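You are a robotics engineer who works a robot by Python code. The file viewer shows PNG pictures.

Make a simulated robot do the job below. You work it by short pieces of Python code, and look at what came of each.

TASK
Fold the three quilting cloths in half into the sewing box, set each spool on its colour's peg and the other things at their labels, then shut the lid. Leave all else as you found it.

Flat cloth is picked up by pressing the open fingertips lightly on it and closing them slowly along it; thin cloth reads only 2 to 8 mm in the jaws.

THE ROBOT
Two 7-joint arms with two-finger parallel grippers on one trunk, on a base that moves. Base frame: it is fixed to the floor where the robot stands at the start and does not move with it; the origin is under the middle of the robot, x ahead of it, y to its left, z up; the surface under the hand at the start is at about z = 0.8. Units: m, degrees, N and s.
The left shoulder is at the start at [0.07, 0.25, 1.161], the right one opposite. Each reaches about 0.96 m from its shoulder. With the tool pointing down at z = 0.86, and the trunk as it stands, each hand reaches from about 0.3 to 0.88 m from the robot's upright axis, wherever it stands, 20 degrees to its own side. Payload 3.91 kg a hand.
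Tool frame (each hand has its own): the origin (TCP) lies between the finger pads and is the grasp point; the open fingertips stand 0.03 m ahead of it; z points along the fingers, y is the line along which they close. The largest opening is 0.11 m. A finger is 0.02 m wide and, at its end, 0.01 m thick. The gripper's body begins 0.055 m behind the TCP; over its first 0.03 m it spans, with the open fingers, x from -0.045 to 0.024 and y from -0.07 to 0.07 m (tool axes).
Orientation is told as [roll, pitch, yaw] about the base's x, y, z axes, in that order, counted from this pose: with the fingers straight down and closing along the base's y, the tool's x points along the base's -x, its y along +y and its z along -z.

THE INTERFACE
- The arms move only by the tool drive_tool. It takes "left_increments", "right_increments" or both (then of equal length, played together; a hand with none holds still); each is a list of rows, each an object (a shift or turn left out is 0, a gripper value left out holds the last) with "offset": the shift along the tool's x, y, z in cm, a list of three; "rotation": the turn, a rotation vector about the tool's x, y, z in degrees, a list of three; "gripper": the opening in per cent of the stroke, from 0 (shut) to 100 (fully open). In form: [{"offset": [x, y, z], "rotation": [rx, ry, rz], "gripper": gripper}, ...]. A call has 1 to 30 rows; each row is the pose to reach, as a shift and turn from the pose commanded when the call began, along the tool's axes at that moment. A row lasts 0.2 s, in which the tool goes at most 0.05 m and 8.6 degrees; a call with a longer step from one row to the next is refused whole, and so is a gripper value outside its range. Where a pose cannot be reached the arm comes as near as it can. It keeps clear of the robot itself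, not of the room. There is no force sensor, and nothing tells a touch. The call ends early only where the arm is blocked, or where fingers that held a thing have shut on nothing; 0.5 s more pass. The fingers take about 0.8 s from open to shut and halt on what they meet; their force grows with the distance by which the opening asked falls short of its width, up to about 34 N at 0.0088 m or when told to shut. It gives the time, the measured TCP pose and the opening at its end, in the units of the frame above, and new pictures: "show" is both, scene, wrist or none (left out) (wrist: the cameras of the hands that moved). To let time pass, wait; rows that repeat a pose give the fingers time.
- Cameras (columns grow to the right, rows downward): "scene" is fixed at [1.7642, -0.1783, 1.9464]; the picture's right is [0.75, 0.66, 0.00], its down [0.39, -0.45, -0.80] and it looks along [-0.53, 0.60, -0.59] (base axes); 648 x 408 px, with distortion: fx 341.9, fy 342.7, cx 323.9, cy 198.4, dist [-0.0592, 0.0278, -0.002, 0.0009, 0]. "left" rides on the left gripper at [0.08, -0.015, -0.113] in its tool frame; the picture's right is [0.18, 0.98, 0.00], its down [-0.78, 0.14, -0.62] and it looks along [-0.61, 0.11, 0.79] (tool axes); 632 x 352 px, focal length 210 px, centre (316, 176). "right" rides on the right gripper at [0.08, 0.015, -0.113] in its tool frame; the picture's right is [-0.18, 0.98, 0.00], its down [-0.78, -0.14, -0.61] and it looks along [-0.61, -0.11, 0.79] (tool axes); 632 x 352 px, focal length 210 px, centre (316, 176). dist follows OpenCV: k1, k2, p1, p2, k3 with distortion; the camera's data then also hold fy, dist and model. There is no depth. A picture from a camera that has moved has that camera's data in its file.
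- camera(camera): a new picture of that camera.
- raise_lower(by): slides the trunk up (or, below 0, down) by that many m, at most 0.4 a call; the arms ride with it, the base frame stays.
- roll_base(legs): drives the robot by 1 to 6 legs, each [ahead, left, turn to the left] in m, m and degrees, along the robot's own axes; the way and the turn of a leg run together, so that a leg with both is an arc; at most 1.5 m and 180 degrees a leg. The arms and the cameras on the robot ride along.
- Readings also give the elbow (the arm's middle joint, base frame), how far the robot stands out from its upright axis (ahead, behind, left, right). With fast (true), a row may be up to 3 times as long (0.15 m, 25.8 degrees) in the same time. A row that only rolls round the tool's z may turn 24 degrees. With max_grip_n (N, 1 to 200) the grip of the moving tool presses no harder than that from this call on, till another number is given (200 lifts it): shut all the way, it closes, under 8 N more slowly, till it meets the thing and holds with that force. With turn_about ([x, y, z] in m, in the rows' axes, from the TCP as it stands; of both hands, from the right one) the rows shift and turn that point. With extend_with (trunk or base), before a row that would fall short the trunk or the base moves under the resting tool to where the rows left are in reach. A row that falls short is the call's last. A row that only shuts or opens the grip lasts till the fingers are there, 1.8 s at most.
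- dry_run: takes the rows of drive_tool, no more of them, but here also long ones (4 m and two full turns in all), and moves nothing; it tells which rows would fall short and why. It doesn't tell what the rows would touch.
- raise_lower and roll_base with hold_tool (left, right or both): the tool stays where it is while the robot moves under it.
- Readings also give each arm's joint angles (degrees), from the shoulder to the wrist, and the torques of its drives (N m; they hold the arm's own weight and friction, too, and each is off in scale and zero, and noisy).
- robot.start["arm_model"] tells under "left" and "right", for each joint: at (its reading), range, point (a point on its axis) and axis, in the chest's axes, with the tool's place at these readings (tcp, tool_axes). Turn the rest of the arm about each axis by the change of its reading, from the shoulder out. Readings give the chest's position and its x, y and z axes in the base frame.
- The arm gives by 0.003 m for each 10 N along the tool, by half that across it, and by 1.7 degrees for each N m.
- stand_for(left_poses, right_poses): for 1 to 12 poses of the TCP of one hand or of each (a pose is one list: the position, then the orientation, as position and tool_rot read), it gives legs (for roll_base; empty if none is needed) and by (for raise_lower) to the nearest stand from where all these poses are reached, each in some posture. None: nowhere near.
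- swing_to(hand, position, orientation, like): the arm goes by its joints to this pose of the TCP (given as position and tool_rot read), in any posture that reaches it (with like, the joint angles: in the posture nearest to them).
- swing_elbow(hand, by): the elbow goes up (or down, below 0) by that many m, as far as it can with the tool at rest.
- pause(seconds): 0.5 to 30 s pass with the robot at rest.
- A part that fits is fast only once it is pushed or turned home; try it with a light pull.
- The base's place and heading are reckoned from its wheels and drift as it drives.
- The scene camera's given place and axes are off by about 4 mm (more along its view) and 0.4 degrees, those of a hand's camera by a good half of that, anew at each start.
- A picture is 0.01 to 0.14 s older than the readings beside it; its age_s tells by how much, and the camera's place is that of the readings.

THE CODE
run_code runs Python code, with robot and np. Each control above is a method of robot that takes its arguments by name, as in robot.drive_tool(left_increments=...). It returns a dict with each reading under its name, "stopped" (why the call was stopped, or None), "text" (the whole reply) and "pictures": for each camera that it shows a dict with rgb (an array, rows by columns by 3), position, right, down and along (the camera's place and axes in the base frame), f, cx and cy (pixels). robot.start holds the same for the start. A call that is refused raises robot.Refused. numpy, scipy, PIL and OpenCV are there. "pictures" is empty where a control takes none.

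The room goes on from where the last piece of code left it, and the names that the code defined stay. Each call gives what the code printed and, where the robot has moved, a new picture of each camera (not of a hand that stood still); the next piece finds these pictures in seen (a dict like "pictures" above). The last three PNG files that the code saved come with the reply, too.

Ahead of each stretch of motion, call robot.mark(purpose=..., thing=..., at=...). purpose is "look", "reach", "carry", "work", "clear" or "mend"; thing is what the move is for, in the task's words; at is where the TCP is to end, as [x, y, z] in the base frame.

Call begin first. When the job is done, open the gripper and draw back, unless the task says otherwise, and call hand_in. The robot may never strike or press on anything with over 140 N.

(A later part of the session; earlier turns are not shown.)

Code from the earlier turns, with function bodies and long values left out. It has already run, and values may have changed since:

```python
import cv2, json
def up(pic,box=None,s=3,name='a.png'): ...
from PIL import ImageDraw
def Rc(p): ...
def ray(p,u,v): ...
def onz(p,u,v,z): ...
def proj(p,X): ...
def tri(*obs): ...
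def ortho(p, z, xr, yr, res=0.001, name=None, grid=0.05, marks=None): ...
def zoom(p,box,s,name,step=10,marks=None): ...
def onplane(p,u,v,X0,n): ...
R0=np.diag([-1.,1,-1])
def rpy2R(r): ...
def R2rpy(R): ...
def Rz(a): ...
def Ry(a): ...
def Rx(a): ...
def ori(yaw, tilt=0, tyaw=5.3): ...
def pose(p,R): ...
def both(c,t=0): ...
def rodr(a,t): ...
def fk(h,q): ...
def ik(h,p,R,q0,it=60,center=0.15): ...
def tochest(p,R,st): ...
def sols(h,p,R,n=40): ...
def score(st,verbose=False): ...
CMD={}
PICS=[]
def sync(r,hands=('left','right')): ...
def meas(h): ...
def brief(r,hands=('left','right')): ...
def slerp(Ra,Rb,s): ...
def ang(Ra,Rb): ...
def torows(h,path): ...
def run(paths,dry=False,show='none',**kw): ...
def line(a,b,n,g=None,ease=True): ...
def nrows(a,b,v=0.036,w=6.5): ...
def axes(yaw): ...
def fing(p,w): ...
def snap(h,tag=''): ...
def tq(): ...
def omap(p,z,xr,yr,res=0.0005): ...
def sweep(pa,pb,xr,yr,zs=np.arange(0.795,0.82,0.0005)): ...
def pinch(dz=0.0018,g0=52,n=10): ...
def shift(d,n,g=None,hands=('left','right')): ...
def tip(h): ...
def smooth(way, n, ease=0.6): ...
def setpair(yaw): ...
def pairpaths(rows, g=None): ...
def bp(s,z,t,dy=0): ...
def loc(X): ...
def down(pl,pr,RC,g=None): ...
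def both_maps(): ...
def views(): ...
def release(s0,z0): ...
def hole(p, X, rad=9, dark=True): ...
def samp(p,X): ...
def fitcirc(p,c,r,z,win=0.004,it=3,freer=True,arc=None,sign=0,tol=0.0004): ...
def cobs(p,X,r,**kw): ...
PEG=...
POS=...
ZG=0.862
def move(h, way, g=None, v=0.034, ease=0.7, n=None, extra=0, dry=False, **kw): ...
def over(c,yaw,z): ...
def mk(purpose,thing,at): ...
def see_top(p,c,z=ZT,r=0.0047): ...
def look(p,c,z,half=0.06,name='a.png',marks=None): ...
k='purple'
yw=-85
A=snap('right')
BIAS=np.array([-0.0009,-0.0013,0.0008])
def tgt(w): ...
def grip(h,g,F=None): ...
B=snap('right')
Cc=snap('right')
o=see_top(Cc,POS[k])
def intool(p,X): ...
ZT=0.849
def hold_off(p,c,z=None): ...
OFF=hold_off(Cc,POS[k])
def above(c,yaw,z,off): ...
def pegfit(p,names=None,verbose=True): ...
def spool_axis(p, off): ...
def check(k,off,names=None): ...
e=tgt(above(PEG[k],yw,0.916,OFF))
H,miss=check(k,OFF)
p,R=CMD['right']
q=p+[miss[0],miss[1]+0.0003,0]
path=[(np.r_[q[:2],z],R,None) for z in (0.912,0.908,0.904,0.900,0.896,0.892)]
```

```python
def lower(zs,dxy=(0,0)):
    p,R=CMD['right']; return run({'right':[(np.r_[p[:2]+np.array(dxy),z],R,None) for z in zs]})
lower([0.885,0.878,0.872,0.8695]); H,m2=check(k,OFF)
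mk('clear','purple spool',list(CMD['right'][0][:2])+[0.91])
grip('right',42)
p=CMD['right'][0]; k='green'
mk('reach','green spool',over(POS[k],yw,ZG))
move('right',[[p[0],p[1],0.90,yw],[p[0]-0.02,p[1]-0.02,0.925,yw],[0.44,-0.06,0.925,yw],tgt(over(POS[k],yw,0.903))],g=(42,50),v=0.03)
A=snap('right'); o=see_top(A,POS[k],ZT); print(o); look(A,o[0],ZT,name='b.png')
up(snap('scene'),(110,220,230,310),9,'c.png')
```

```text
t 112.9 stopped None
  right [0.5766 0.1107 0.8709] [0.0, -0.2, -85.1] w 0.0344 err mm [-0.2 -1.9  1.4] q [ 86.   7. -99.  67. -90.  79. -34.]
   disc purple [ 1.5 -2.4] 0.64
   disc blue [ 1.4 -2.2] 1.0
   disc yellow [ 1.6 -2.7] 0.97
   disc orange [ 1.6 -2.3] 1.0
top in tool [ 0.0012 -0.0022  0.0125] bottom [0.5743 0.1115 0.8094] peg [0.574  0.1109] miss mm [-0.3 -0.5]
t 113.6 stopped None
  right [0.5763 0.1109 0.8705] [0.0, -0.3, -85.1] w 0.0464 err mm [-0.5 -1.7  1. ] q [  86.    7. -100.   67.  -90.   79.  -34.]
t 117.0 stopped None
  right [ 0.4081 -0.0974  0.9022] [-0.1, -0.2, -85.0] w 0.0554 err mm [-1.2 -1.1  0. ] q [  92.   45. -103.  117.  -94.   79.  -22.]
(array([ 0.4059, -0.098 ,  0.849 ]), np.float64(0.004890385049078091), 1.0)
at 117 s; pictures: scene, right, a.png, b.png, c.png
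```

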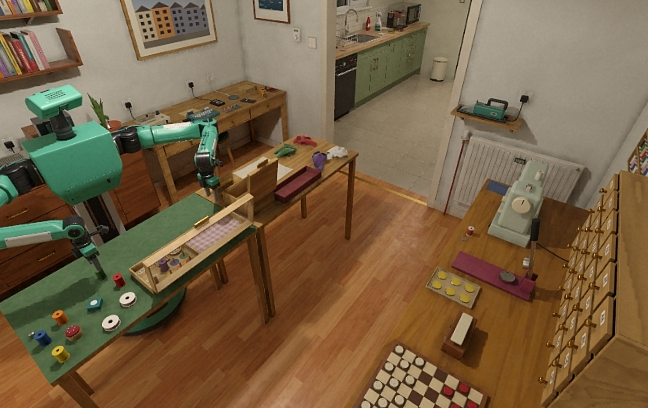

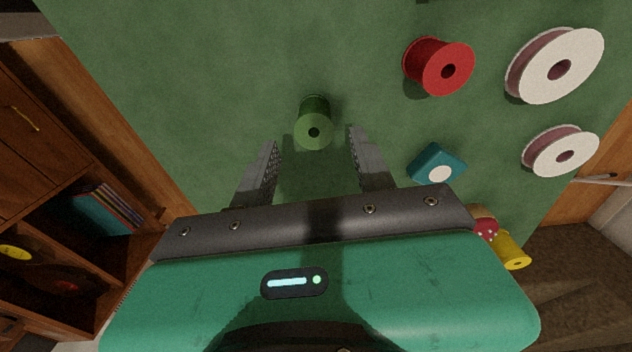

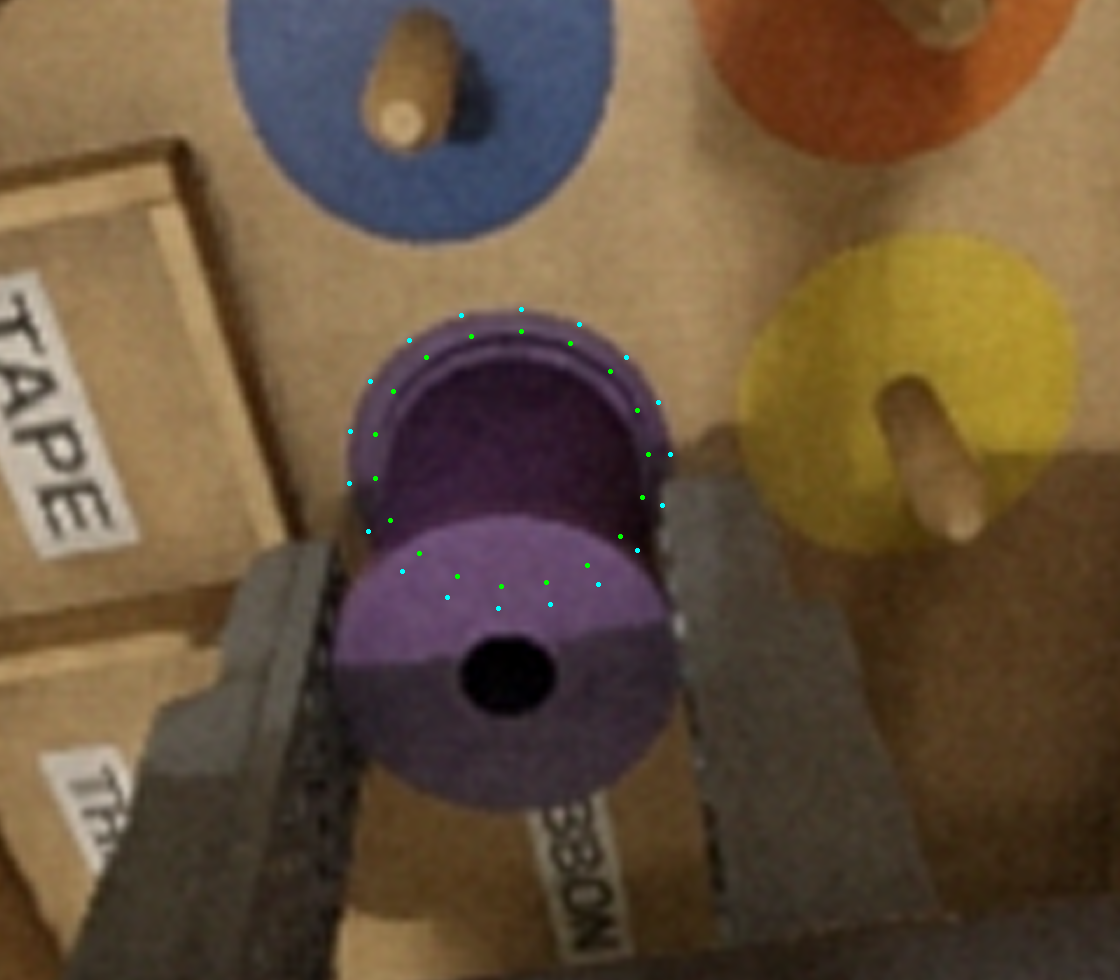

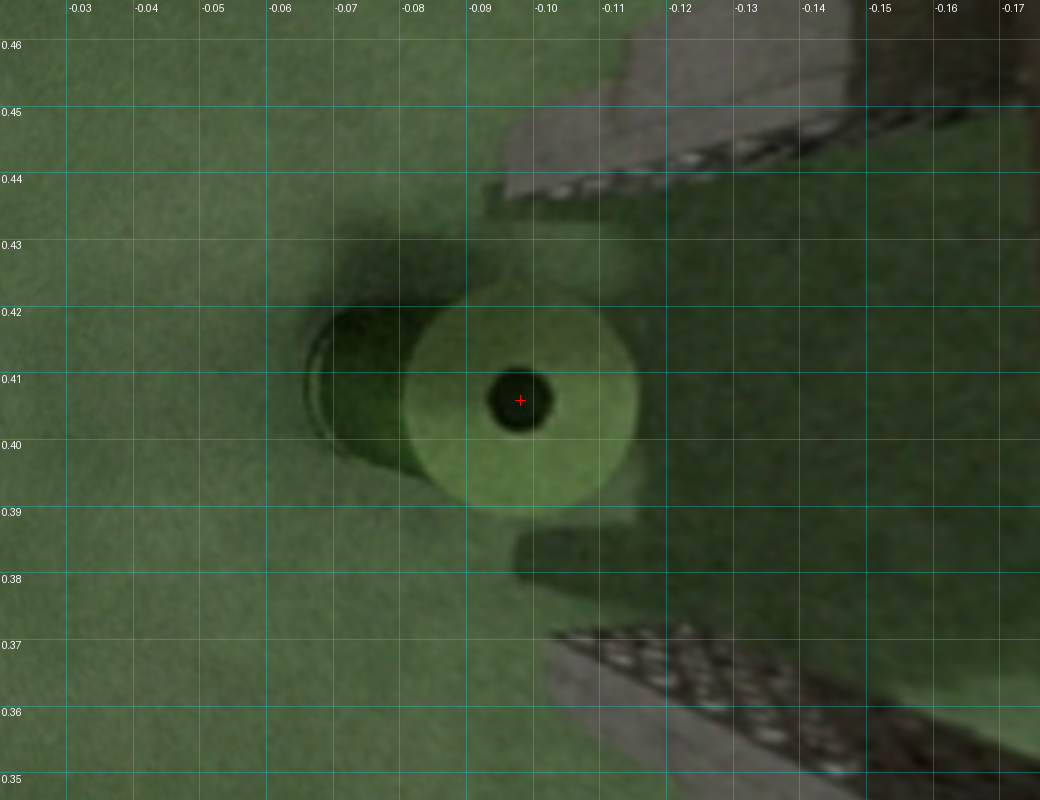

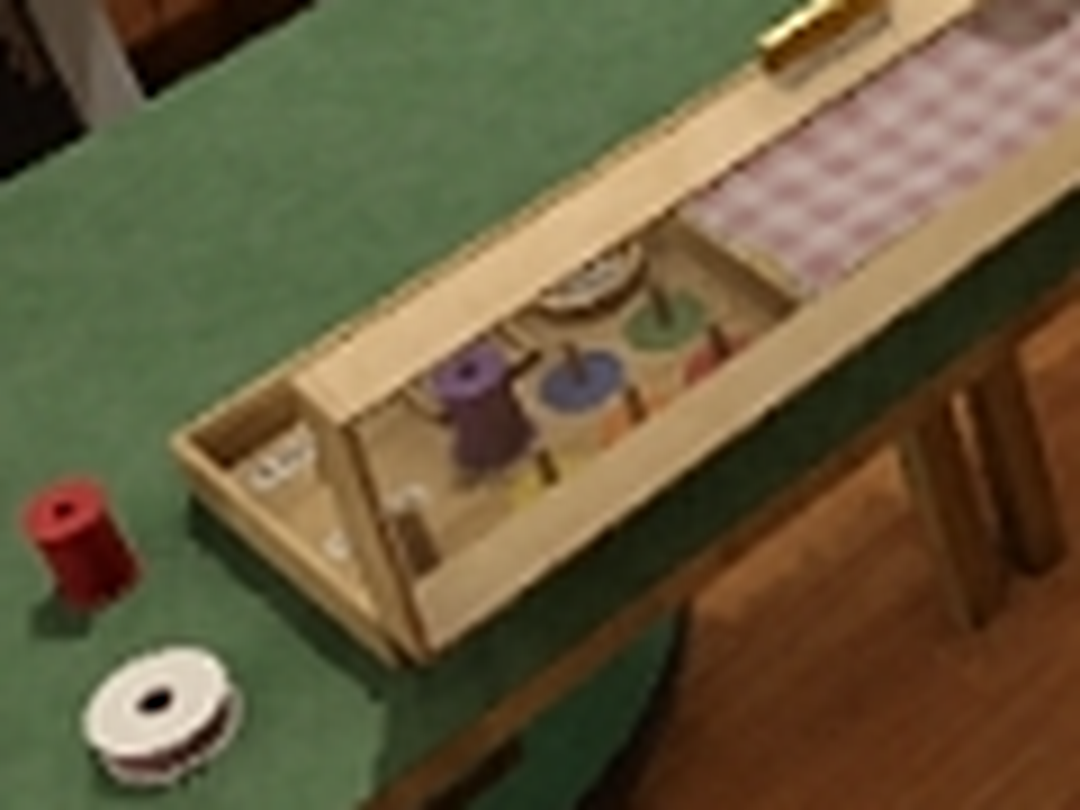

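```python
FY=-0.0021; BIAS=np.array([-0.0008,-0.0016,0.0005])
for n in PEG: PEG[n]=list(np.array(PEG[n])+[0.0014,-0.002])
def pick(k,yw,g=(50,42),F=12,zg=None):
    A=PICS[-1] if PICS[-1]['hand']=='right' else snap('right')
    POS[k]=see_top(A,POS[k],ZT)[0][:2]
    move('right',[tgt(over(POS[k],yw,zg or ZG))],g=g,v=0.012)
    r=grip('right',0,F); Cc=snap('right'); off=hold_off(Cc,POS[k]); print('off',off); return off,r['right_gripper_width']
OFF,w=pick(k,yw)
if 0.03<w<0.038:
    p=CMD['right'][0]; e=tgt(above(PEG[k],yw,0.916,OFF))
    mk('carry','green spool',above(PEG[k],yw,0.871,OFF))
    move('right',[[p[0]+0.002,p[1]+0.004,0.90,yw],[0.425,-0.04,0.935,yw],[0.49,0.12,0.937,yw],[e[0]-0.02,e[1]-0.015,0.932,yw],e],v=0.03)
    H,miss=check(k,OFF,['green','blue','red','orange','yellow'])
```

```text
t 118.5 stopped None
  right [ 0.408  -0.0974  0.8619] [0.1, -0.2, -85.0] w 0.0454 err mm [-0.8 -1.2  0.4] q [  88.   44. -105.  116.  -99.   76.  -22.]
t 119.9 stopped None
  right [ 0.4081 -0.0973  0.8619] [0.3, 0.0, -85.0] w 0.0336 err mm [-0.7 -1.1  0.4] q [  88.   44. -105.  116.  -99.   76.  -22.]
off [-0.0009 -0.0024  0.0129]
t 123.3 stopped None
  right [0.568  0.2115 0.9159] [0.1, 0.1, -85.0] w 0.0336 err mm [-0.5 -1.3  0.4] q [ 89.  -6. -97.  56. -87.  83. -33.]
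   disc blue [-0.3 -2.1] 0.46
   disc green [-0.5  0.8] 0.69
   disc yellow [ 0.2 -0.1] 0.71
   disc orange [-0.1  0.2] 0.72
   disc red [-0.6  0.6] 1.0
top in tool [-0.0005 -0.002   0.0129] bottom [0.5661 0.2109 0.854 ] peg [0.5651 0.2105] miss mm [-1.  -0.4]
at 123 s; pictures: scene, right, a.png
```

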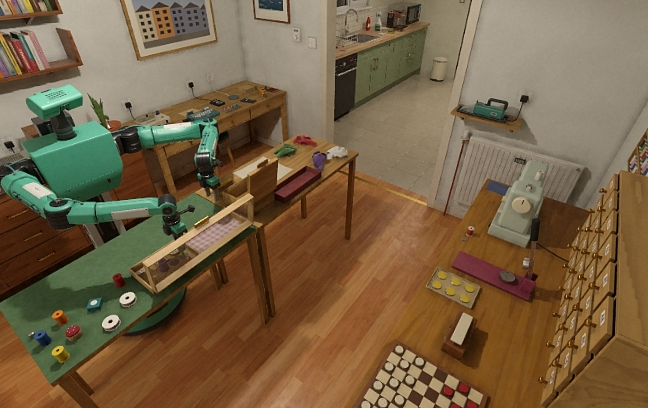

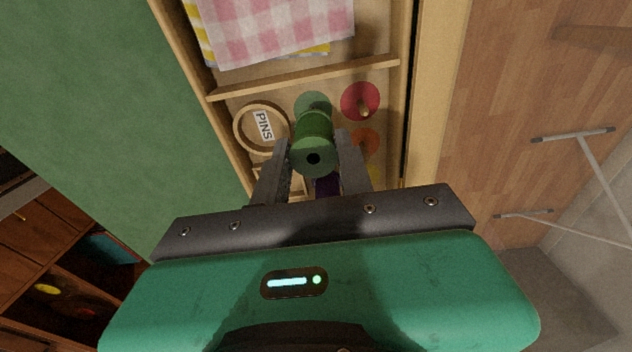

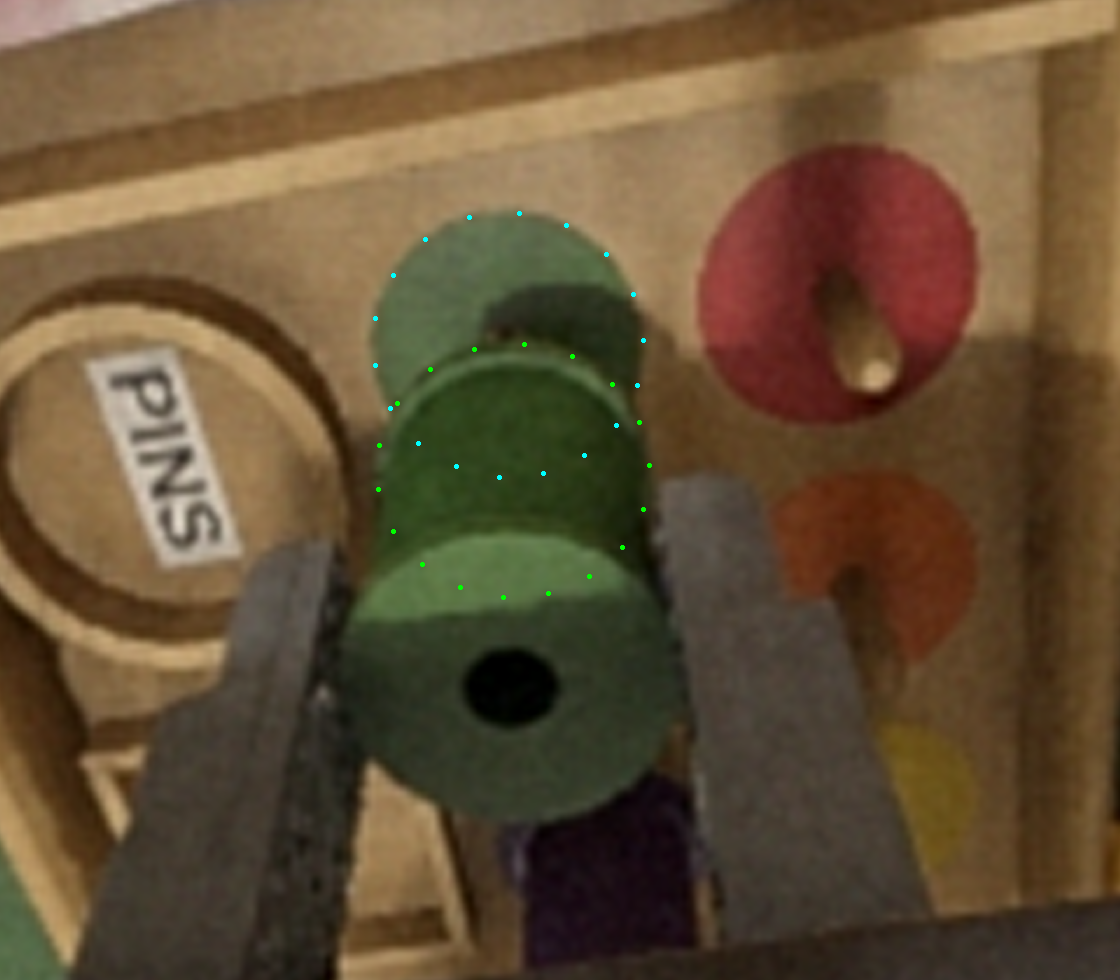

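```python
ZS=[0.912,0.907,0.903,0.899,0.894,0.887,0.879,0.873,0.8695]
lower(ZS,(-0.0012,0.0)); H,m2=check(k,OFF,['green','red'])
```

```text
t 125.3 stopped None
  right [0.5669 0.2118 0.8707] [0.1, 0.1, -85.0] w 0.0336 err mm [-0.4 -1.   1.2] q [ 85.  -7. -99.  55. -89.  80. -33.]
   disc green [-0.7  0.8] 0.71
   disc red [-0.6  0.4] 0.98
top in tool [-0.0006 -0.0022  0.0129] bottom [0.5649 0.2111 0.8088] peg [0.5648 0.2106] miss mm [-0.1 -0.5]
at 125 s; pictures: scene, right, a.png
```

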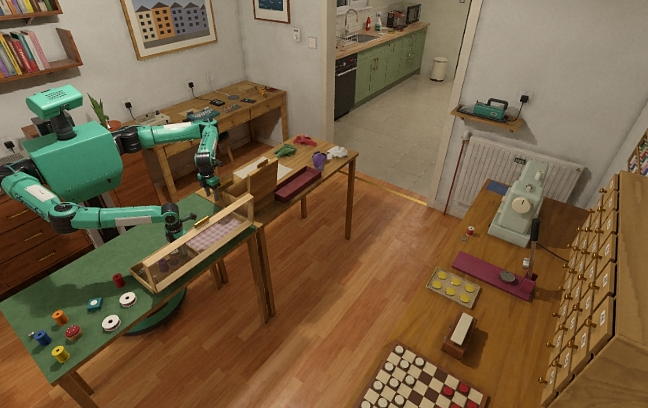

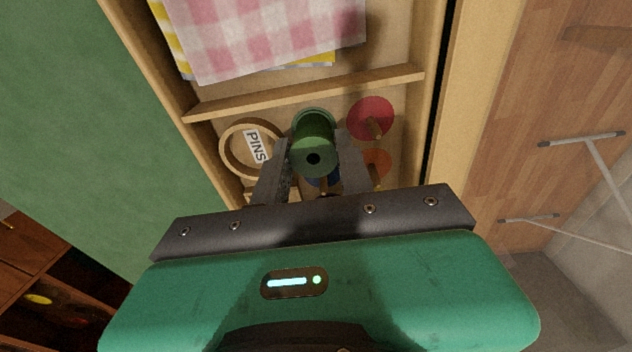

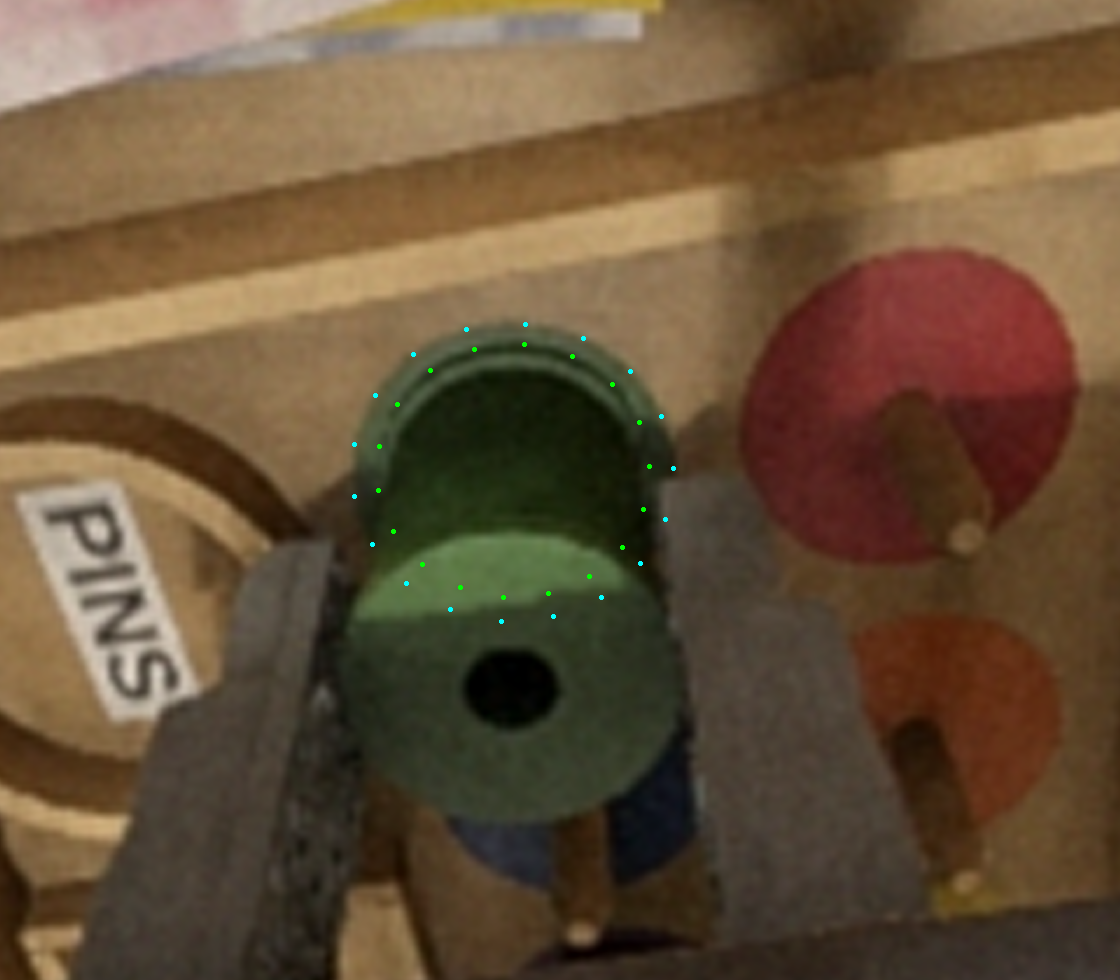

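```python
mk('clear','green spool',list(CMD['right'][0][:2])+[0.91])
grip('right',42)
p=CMD['right'][0]; k='blue'
mk('reach','blue spool',over(POS[k],yw,ZG))
move('right',[[p[0],p[1],0.90,yw],[p[0]-0.008,p[1]-0.03,0.927,yw],[0.55,-0.05,0.93,yw],[0.57,-0.32,0.925,yw],tgt(over(POS[k],yw,0.903))],g=(42,50),v=0.033)
A=snap('right'); o=see_top(A,POS[k],ZT); print(o); look(A,o[0],ZT,name='b.png')
```

```text
t 126.1 stopped None
  right [0.567  0.2119 0.8702] [0.1, 0.0, -85.0] w 0.0456 err mm [-0.3 -0.9  0.7] q [ 85.  -7. -99.  55. -89.  80. -33.]
t 130.9 stopped None
  right [ 0.574  -0.3624  0.9024] [0.0, -0.1, -85.0] w 0.0548 err mm [-1.1 -1.6 -0.1] q [  90.   55. -100.   78.  -88.   80.  -72.]
(array([ 0.5693, -0.3632,  0.849 ]), np.float64(0.00482385257500369), 1.0)
at 131 s; pictures: scene, right, b.png
```

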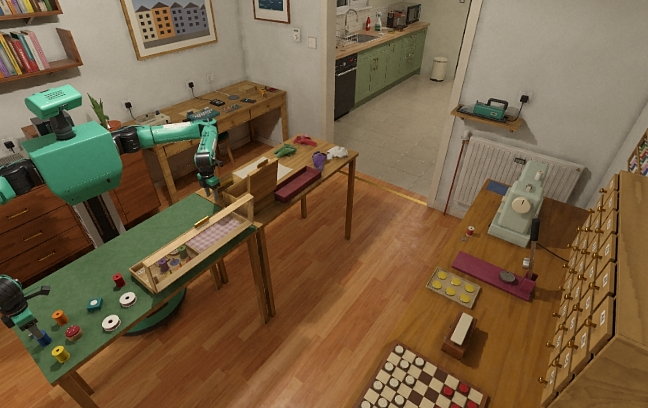

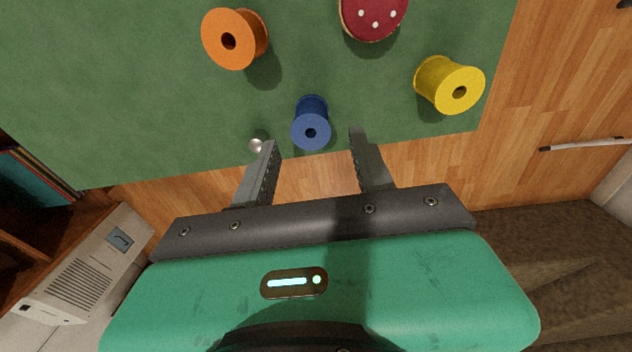

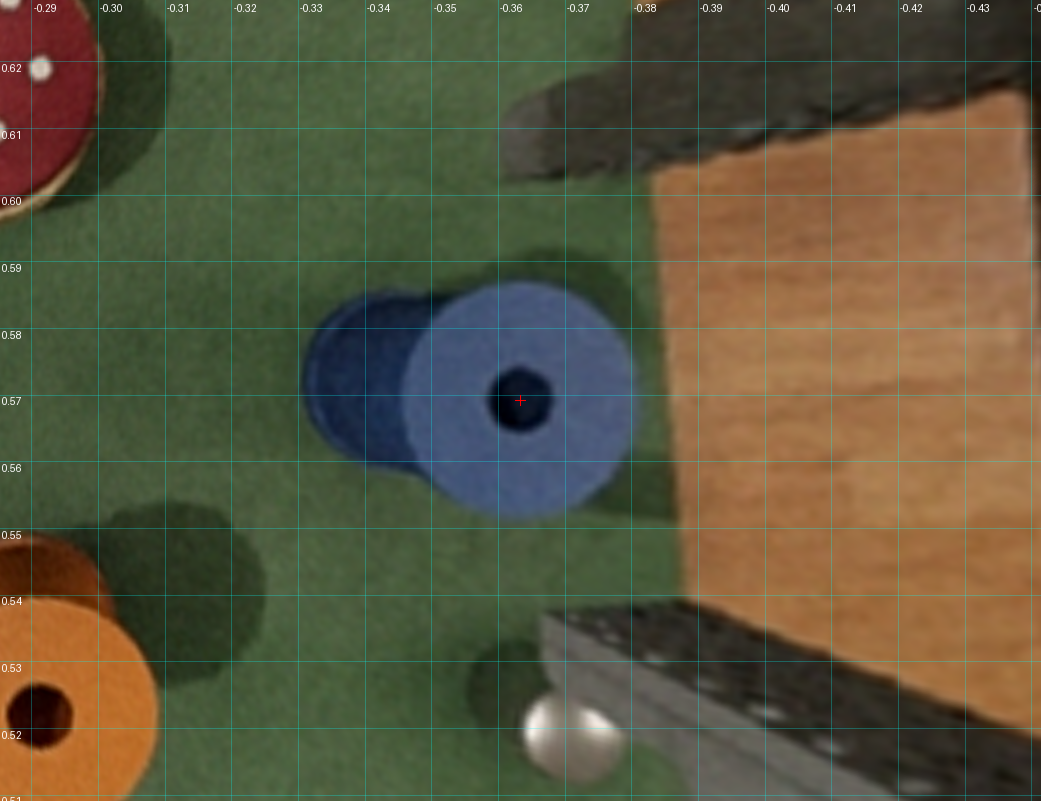

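```python
OFF,w=pick(k,yw)
if 0.03<w<0.038:
    p=CMD['right'][0]; e=tgt(above(PEG[k],yw,0.917,OFF))
    mk('carry','blue spool',above(PEG[k],yw,0.871,OFF))
    move('right',[[p[0],p[1]+0.002,0.905,yw],[p[0]-0.002,p[1]+0.04,0.942,yw],[0.55,-0.03,0.948,yw],[e[0]-0.008,e[1]-0.03,0.945,yw],[e[0],e[1]-0.002,0.932,yw],e],v=0.031)
    H,miss=check(k,OFF,['blue','red','orange','yellow'])
```

```text
t 132.3 stopped None
  right [ 0.5711 -0.3629  0.862 ] [-0.1, 0.0, -85.1] w 0.0456 err mm [-1.1 -1.5  0.5] q [  87.   54. -102.   77.  -89.   76.  -72.]
t 133.8 stopped None
  right [ 0.5714 -0.3628  0.8621] [-0.2, 0.2, -85.0] w 0.0344 err mm [-0.8 -1.4  0.6] q [  87.   54. -101.   77.  -89.   76.  -72.]
off [-0.0007 -0.0026  0.0131]
t 138.7 stopped None
  right [0.5725 0.1619 0.9176] [0.0, 0.3, -85.0] w 0.0342 err mm [-0.5 -1.3  1.1] q [ 89.   1. -98.  63. -87.  83. -33.]
   disc blue [-0.3  0.3] 0.67
   disc yellow [0.2 0. ] 0.69
   disc orange [-0.3  0.4] 0.98
   disc red [-0.4  0.7] 1.0
top in tool [-0.0005 -0.0024  0.0131] bottom [0.5701 0.1615 0.8555] peg [0.5694 0.1611] miss mm [-0.7 -0.4]
at 139 s; pictures: scene, right, a.png
```

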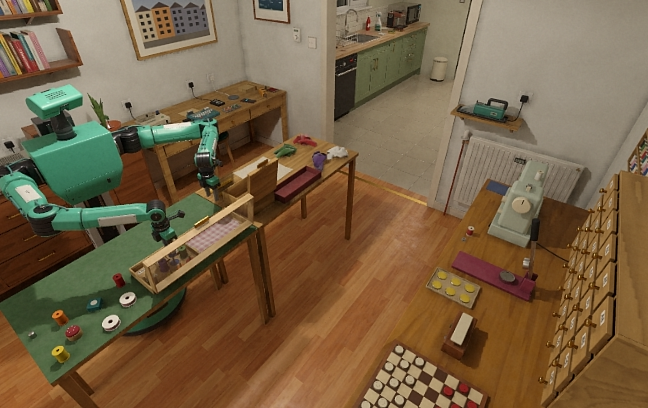

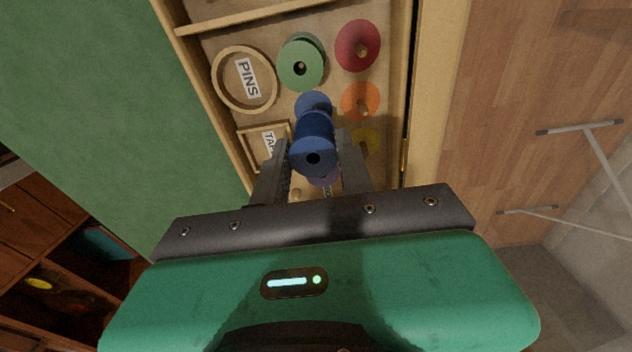

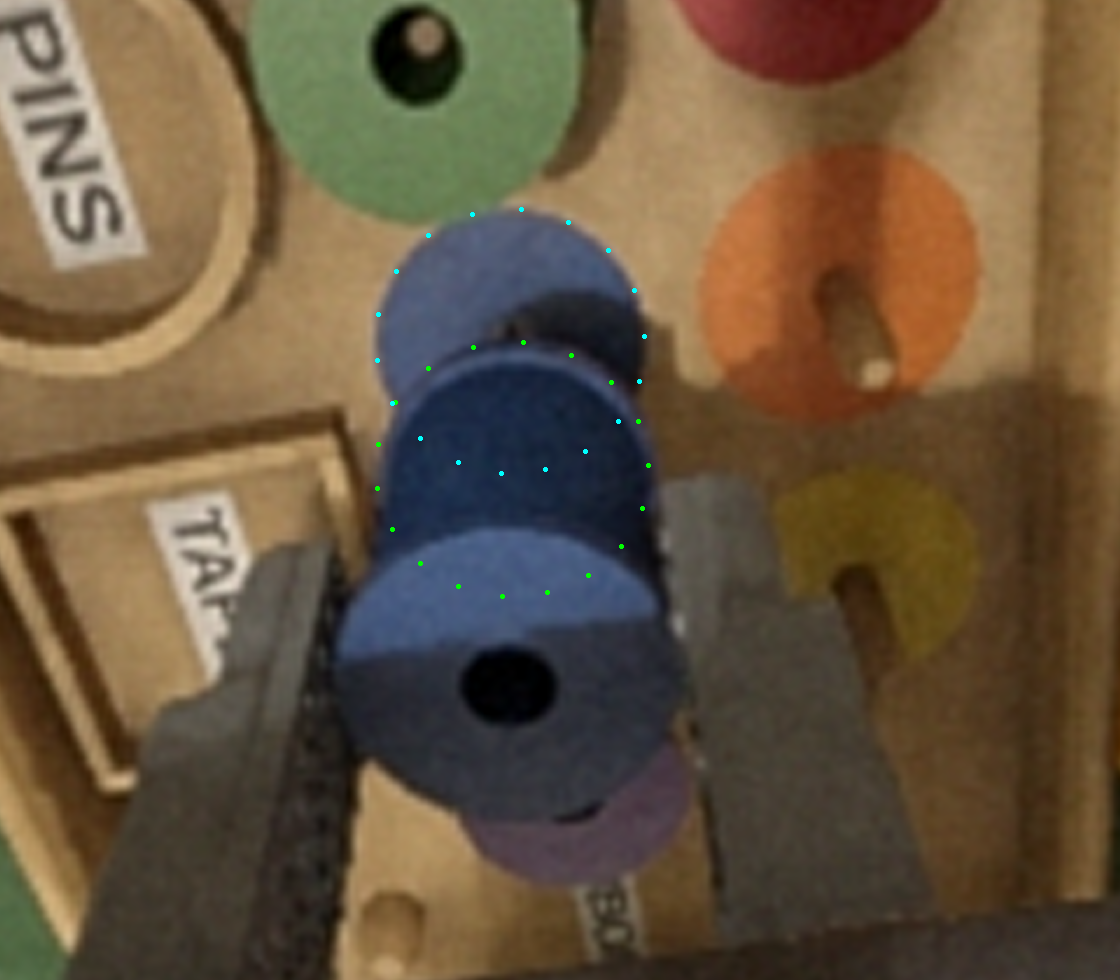

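```python
lower(ZS,(-0.0006,-0.0002)); H,m2=check(k,OFF,['blue','red','orange'])
```

```text
t 140.9 stopped None
  right [0.5717 0.1613 0.8707] [-0.1, 0.3, -85.0] w 0.0344 err mm [-0.7 -1.7  1.2] q [ 86.   0. -99.  62. -89.  79. -33.]
   disc blue [-0.3 -0.3] 0.56
   disc orange [-0.2 -0.1] 0.97
   disc red [-0.4  0.2] 1.0
top in tool [-0.0006 -0.0024  0.0131] bottom [0.5692 0.1608 0.8086] peg [0.5694 0.1607] miss mm [ 0.2 -0.1]
at 141 s; pictures: scene, right, a.png
```

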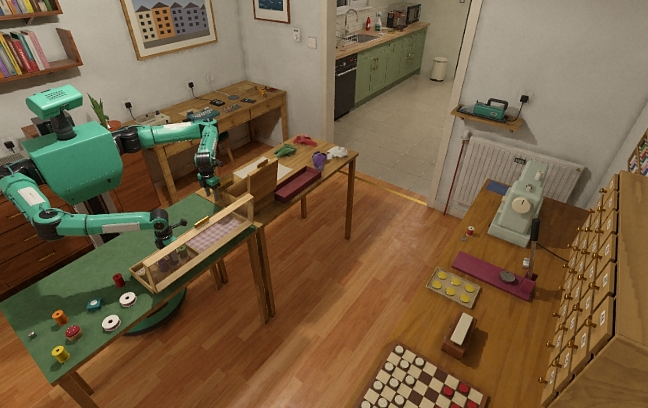

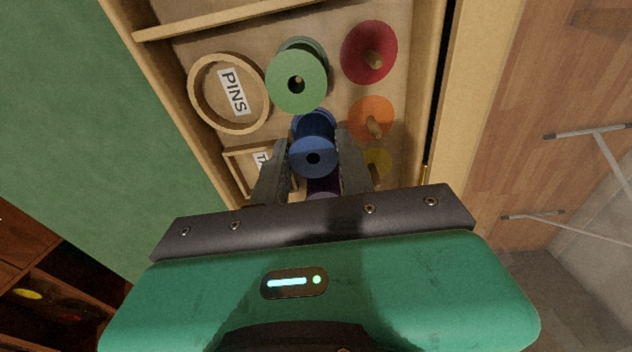

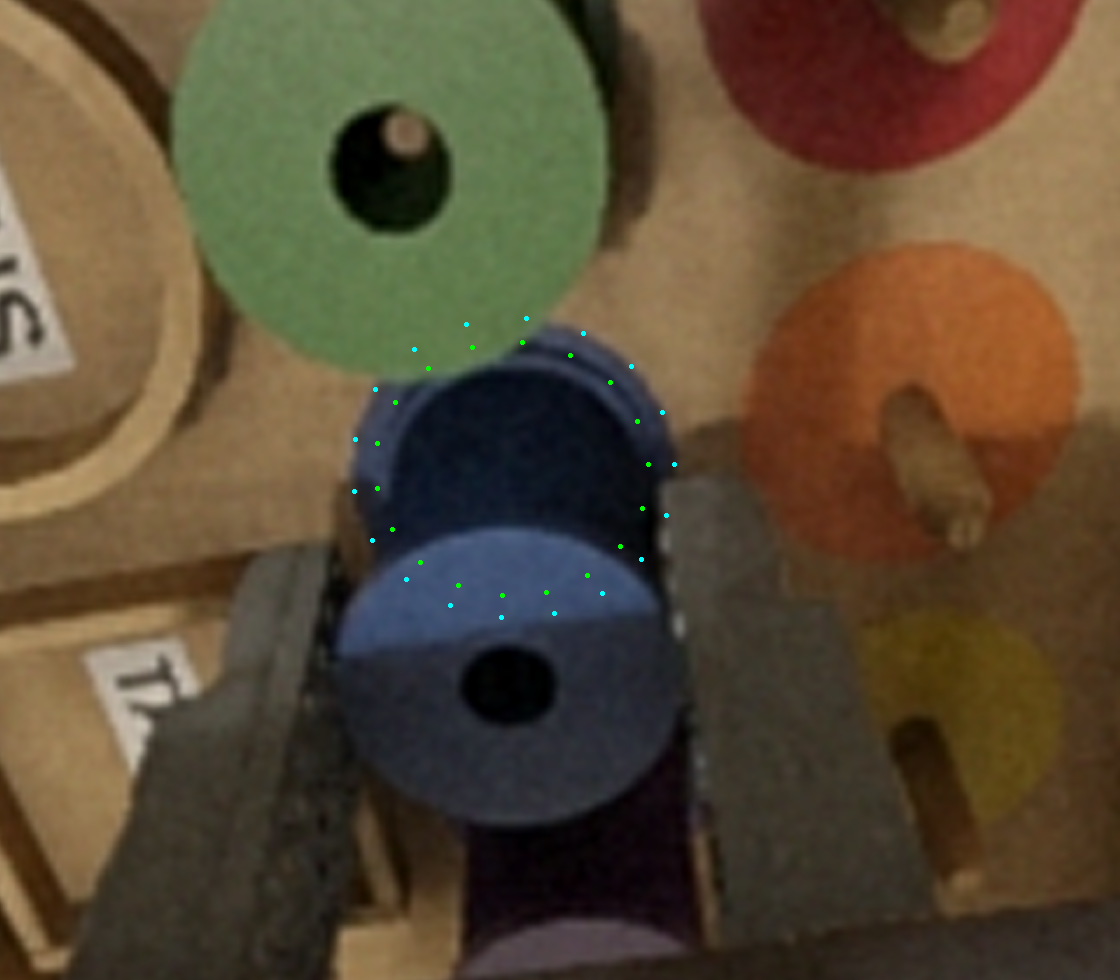

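```python
ori_table=ori
def ori(yaw,tilt=0,tyaw=None):
    if tyaw is not None: return ori_table(yaw,tilt,tyaw)
    return Rz(yaw)@Ry(-tilt)@R0
def overT(c,yaw,tilt,z,zg=ZG,depth=0.019):
    R=ori(yaw,tilt); p=np.array([c[0],c[1],0.0])-depth*R[:,2]-FY*R[:,1]; return [p[0],p[1],z,yaw,tilt]
mk('clear','blue spool',list(CMD['right'][0][:2])+[0.91])
grip('right',42)
p=CMD['right'][0]; k='orange'; yw=-5; tl=10; POS[k]=[0.523,-0.291]
mk('reach','orange spool',overT(POS[k],yw,tl,ZG))
way=[[p[0],p[1],0.90,-85,0],[p[0]-0.012,p[1]-0.03,0.927,-83,0],[0.53,-0.05,0.935,-52,4],[0.52,-0.25,0.925,-12,9],tgt(overT(POS[k],yw,tl,0.903))]
r=move('right',way,g=(42,50),v=0.03,dry=True)
if 'every row' in r['text']:
    move('right',way,g=(42,50),v=0.03)
    A=snap('right'); o=see_top(A,POS[k],ZT); print(o); look(A,o[0],ZT,name='b.png')
```

```text
t 141.4 stopped None
  right [0.5721 0.1616 0.8705] [-0.1, 0.2, -85.0] w 0.0464 err mm [-0.3 -1.4  1. ] q [ 86.   0. -99.  62. -89.  80. -33.]
every row is in reach
t 146.3 stopped None
  right [ 0.5198 -0.2886  0.903 ] [0.1, -10.2, -5.0] w 0.0554 err mm [-0.9 -1.6  0.5] q [  94.   60. -105.  101.  -98.   71. -132.]
(array([ 0.5247, -0.2933,  0.849 ]), np.float64(0.0063424750030618765), 0.5666666666666667)
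at 146 s; pictures: scene, right, b.png
```

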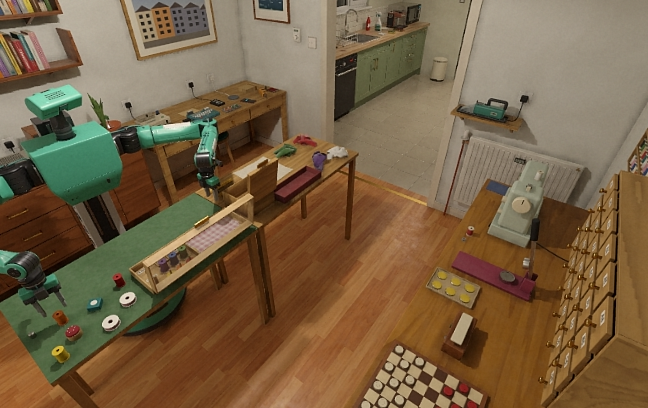

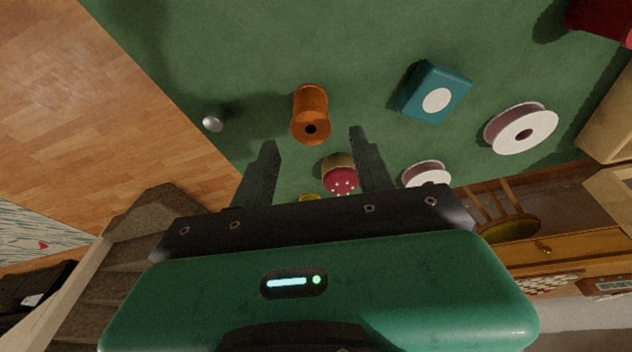

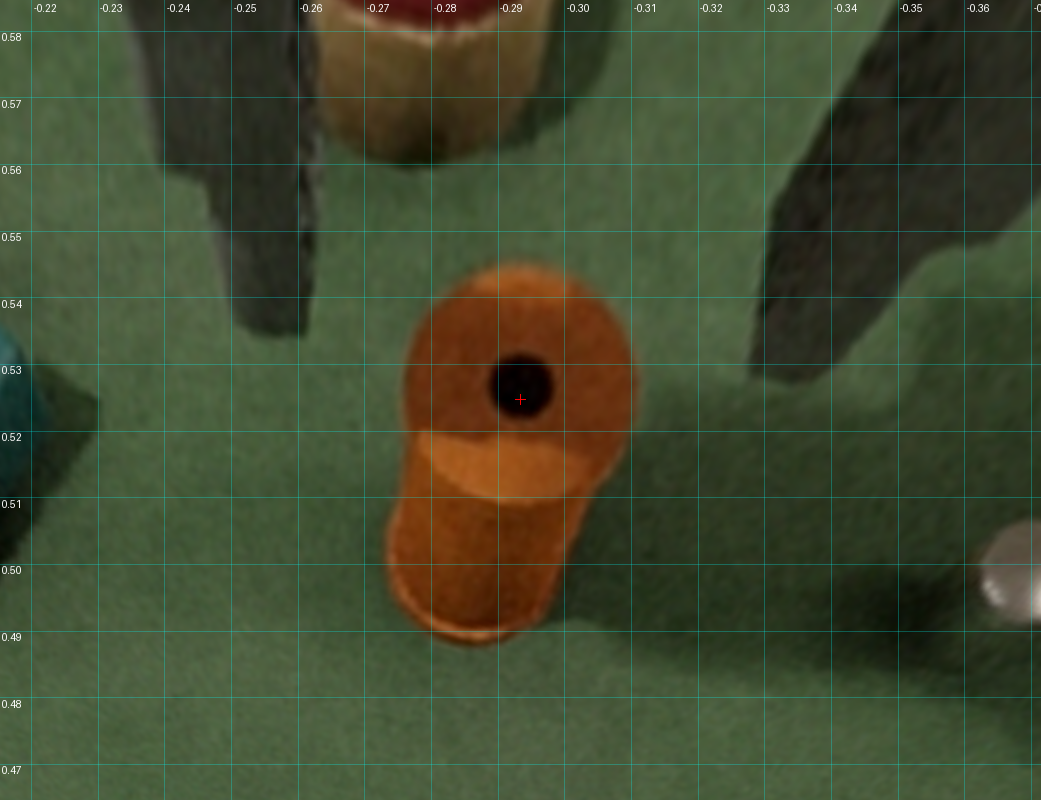

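```python
def see_top(p,c,z=None,r=0.0048,search=0.007):
    z=ZT if z is None else z; res=0.0003; h=search+2*r; g=np.arange(-h,h,res)
    X,Y=np.meshgrid(c[0]+g,c[1]+g,indexing='ij'); I=np.log(np.nan_to_num(samp(p,np.stack([X,Y,np.full_like(X,z)],-1)),nan=100).sum(2)+15)
    n=int(1.6*r/res); yy,xx=np.mgrid[-n:n+1,-n:n+1]; d=np.hypot(xx,yy)*res; a=(d<r*0.9); b=(d>r*1.1)&(d<1.6*r)
    Sc=cv2.filter2D(I.astype(np.float32),-1,(b/b.sum()-a/a.sum()).astype(np.float32)); Sc[np.hypot(X-c[0],Y-c[1])>search]=-9
    i,j=np.unravel_index(Sc.argmax(),Sc.shape)
    return fitcirc(p,[X[i,j],Y[i,j]],r,z,win=0.002,sign=1)
o=see_top(A,POS[k]); print(o); POS[k]=o[0][:2]
HELD={}
def pickT(k,yw,tl,g=(50,42),F=12):
    move('right',[tgt(overT(POS[k],yw,tl,ZG))],g=g,v=0.012)
    r=grip('right',0,F); Cc=snap('right'); o=see_top(Cc,POS[k]); print('held',o)
    print('tri',tri((A,)+tuple(proj(A,np.r_[POS[k],ZT][None])[0]),(Cc,)+tuple(proj(Cc,o[0][None])[0])))
    HELD.update(top=intool(Cc,o[0]),ax=Cc['tR'].T@[0,0,-1.],h=0.049,r=0.0175,hr=0.0048,pic=Cc); print(HELD['top'],HELD['ax']); return r['right_gripper_width']
def aboveT(c,yaw,tilt,zb):
    # TCP that puts the held thing's bottom centre at (c, zb)
    d=ori(yaw,tilt)@(HELD['top']+HELD['h']*HELD['ax']); return list(np.r_[c[0],c[1],zb]-d)+[yaw,tilt]
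def checkT(pgc,names=None,R=0.0206,zp=0.809,box=(230,50,410,200),d=None):
    H=snap('right')
    if d is None: d=pegfit(H,names)
    X=H['tp']+H['tR']@HELD['top']; o=see_top(H,X,X[2],r=HELD['hr'],search=0.004); t=intool(H,o[0]); b=o[0]+HELD['h']*H['tR']@HELD['ax']; pg=np.array(pgc)+d
    print('top in tool',t,'(was',HELD['top'],') bottom',b,'peg',pg,'miss mm',np.round((pg-b[:2])*1000,1))
    th=np.radians(np.arange(0,360,15)); U=np.c_[np.cos(th),np.sin(th),0*th]
    im=zoom(H,box,7,None,step=0); dr=ImageDraw.Draw(im)
    for P,col in ((b+HELD['r']*U,(0,255,0)),(np.r_[pg,zp]+R*U,(0,255,255))):
        for u,v in proj(H,P): x,y=(u-box[0])*7,(v-box[1])*7; dr.ellipse([x-2,y-2,x+2,y+2],fill=col)
    im.save('a.png'); return H,pg-b[:2]
w=pickT(k,yw,tl)
if 0.03<w<0.038:
    p=CMD['right'][0]; e=tgt(aboveT(PEG[k],5,tl,0.864))
    mk('carry','orange spool',aboveT(PEG[k],5,tl,0.809))
    way=[[p[0],p[1]+0.002,0.905,yw,tl],[p[0]+0.004,p[1]+0.04,0.942,yw,tl],[0.555,0.0,0.948,2,tl],[e[0]-0.02,e[1]-0.03,0.945,5,tl],[e[0]-0.002,e[1]-0.002,0.935,5,tl],e]
    if 'every row' in move('right',way,v=0.031,dry=True)['text']:
        move('right',way,v=0.031)
        H,miss=checkT(PEG[k],['red','orange','yellow']); up(snap('scene'),(110,170,260,310),7,'c.png')
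```

```text
(array([ 0.5268, -0.2934,  0.849 ]), np.float64(0.004897082286902439), 1.0)
t 147.7 stopped None
  right [ 0.5235 -0.291   0.8615] [-0.1, -10.0, -5.0] w 0.0454 err mm [-1.  -1.5  0. ] q [  90.   59. -106.   99. -100.   67. -132.]
t 149.1 stopped None
  right [ 0.5232 -0.291   0.8619] [0.1, -9.9, -5.0] w 0.032 err mm [-1.3 -1.5  0.4] q [  90.   59. -106.   99. -100.   67. -132.]
held (array([ 0.5271, -0.2935,  0.849 ]), np.float64(0.00497976718512949), 1.0)
tri (array([ 0.5258, -0.2931,  0.8504]), [0.0, 0.0])
[-0.0018 -0.0021  0.0134] [ 0.1719 -0.0017  0.9851]
every row is in reach
t 153.9 stopped None
  right [0.6159 0.1671 0.9267] [0.1, -9.9, 5.1] w 0.032 err mm [ 0.1 -1.3  1.3] q [  91.   -1.  -99.   60.  -94.   77. -123.]
   disc yellow [ 0.3 -2.2] 0.68
   disc orange [ 2.7 -1.9] 0.81
   disc red [ 3.  -1.3] 0.79
top in tool [-0.0018 -0.0022  0.0134] (was [-0.0018 -0.0021  0.0134] ) bottom [0.6202 0.1653 0.8648] peg [0.6222 0.1634] miss mm [ 2.  -1.9]
at 154 s; pictures: scene, right, a.png, c.png
```

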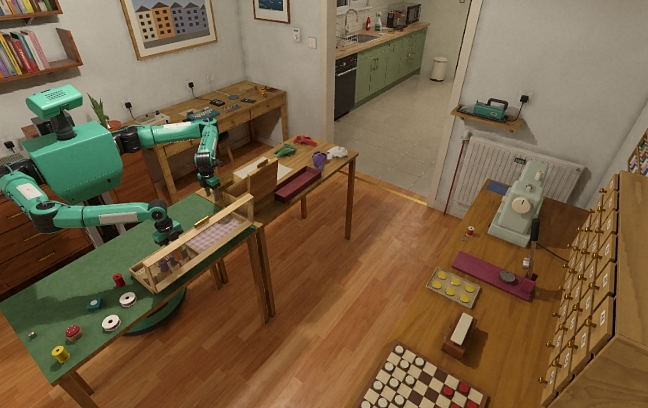

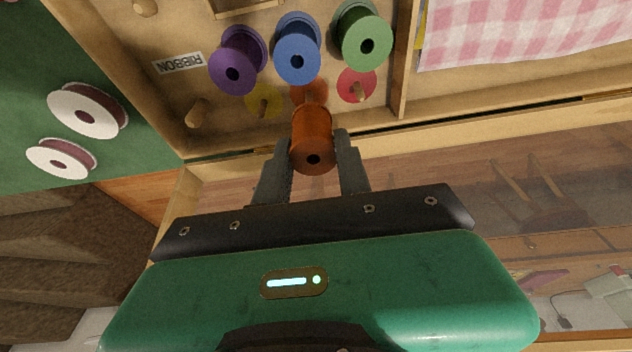

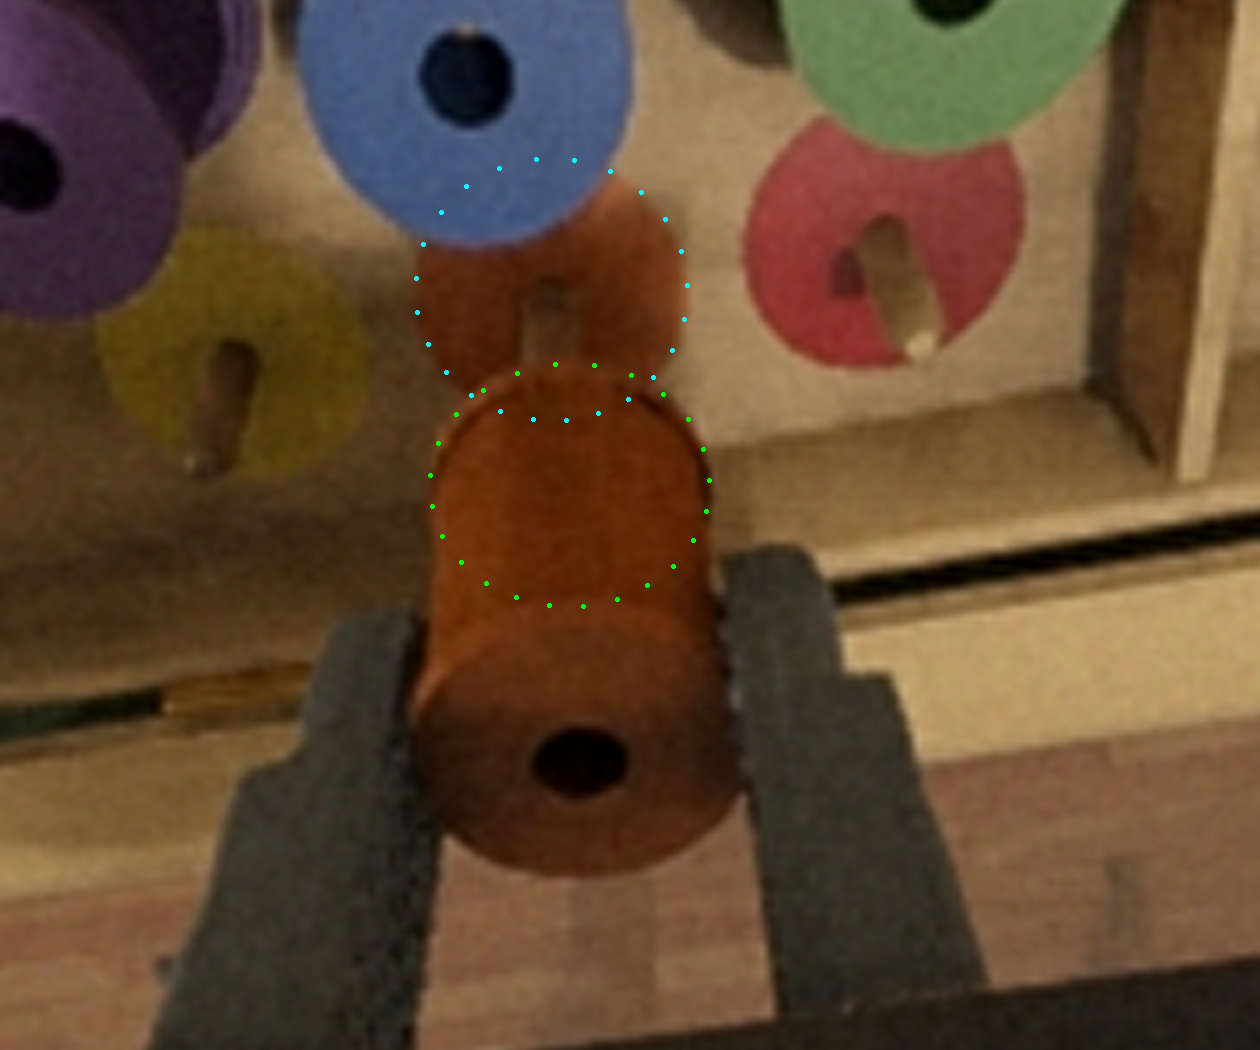

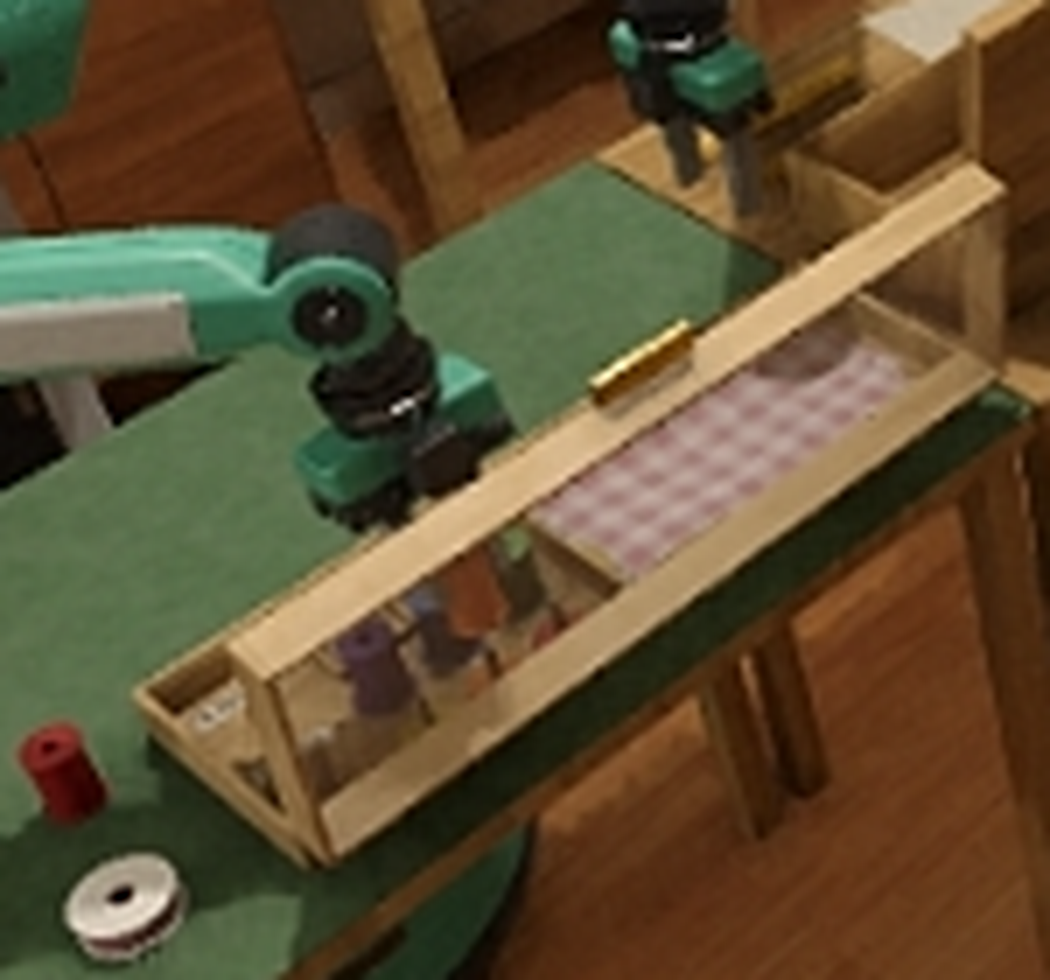

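```python
lower([0.920,0.914,0.908,0.903,0.899,0.895,0.891],(0.0022,-0.0019)); H,m2=checkT(PEG[k],['red','orange'])
```

```text
t 155.7 stopped None
  right [0.6175 0.1642 0.8915] [0.0, -9.9, 5.1] w 0.032 err mm [-0.5 -2.3  0.5] q [  88.   -1. -100.   59.  -95.   74. -124.]
   disc orange [0.  0.3] 0.59
   disc red [ 3.2 -1.6] 0.72
top in tool [-0.0021 -0.0021  0.0135] (was [-0.0018 -0.0021  0.0134] ) bottom [0.6221 0.1625 0.8296] peg [0.621  0.1643] miss mm [-1.1  1.9]
at 156 s; pictures: scene, right, a.png
```

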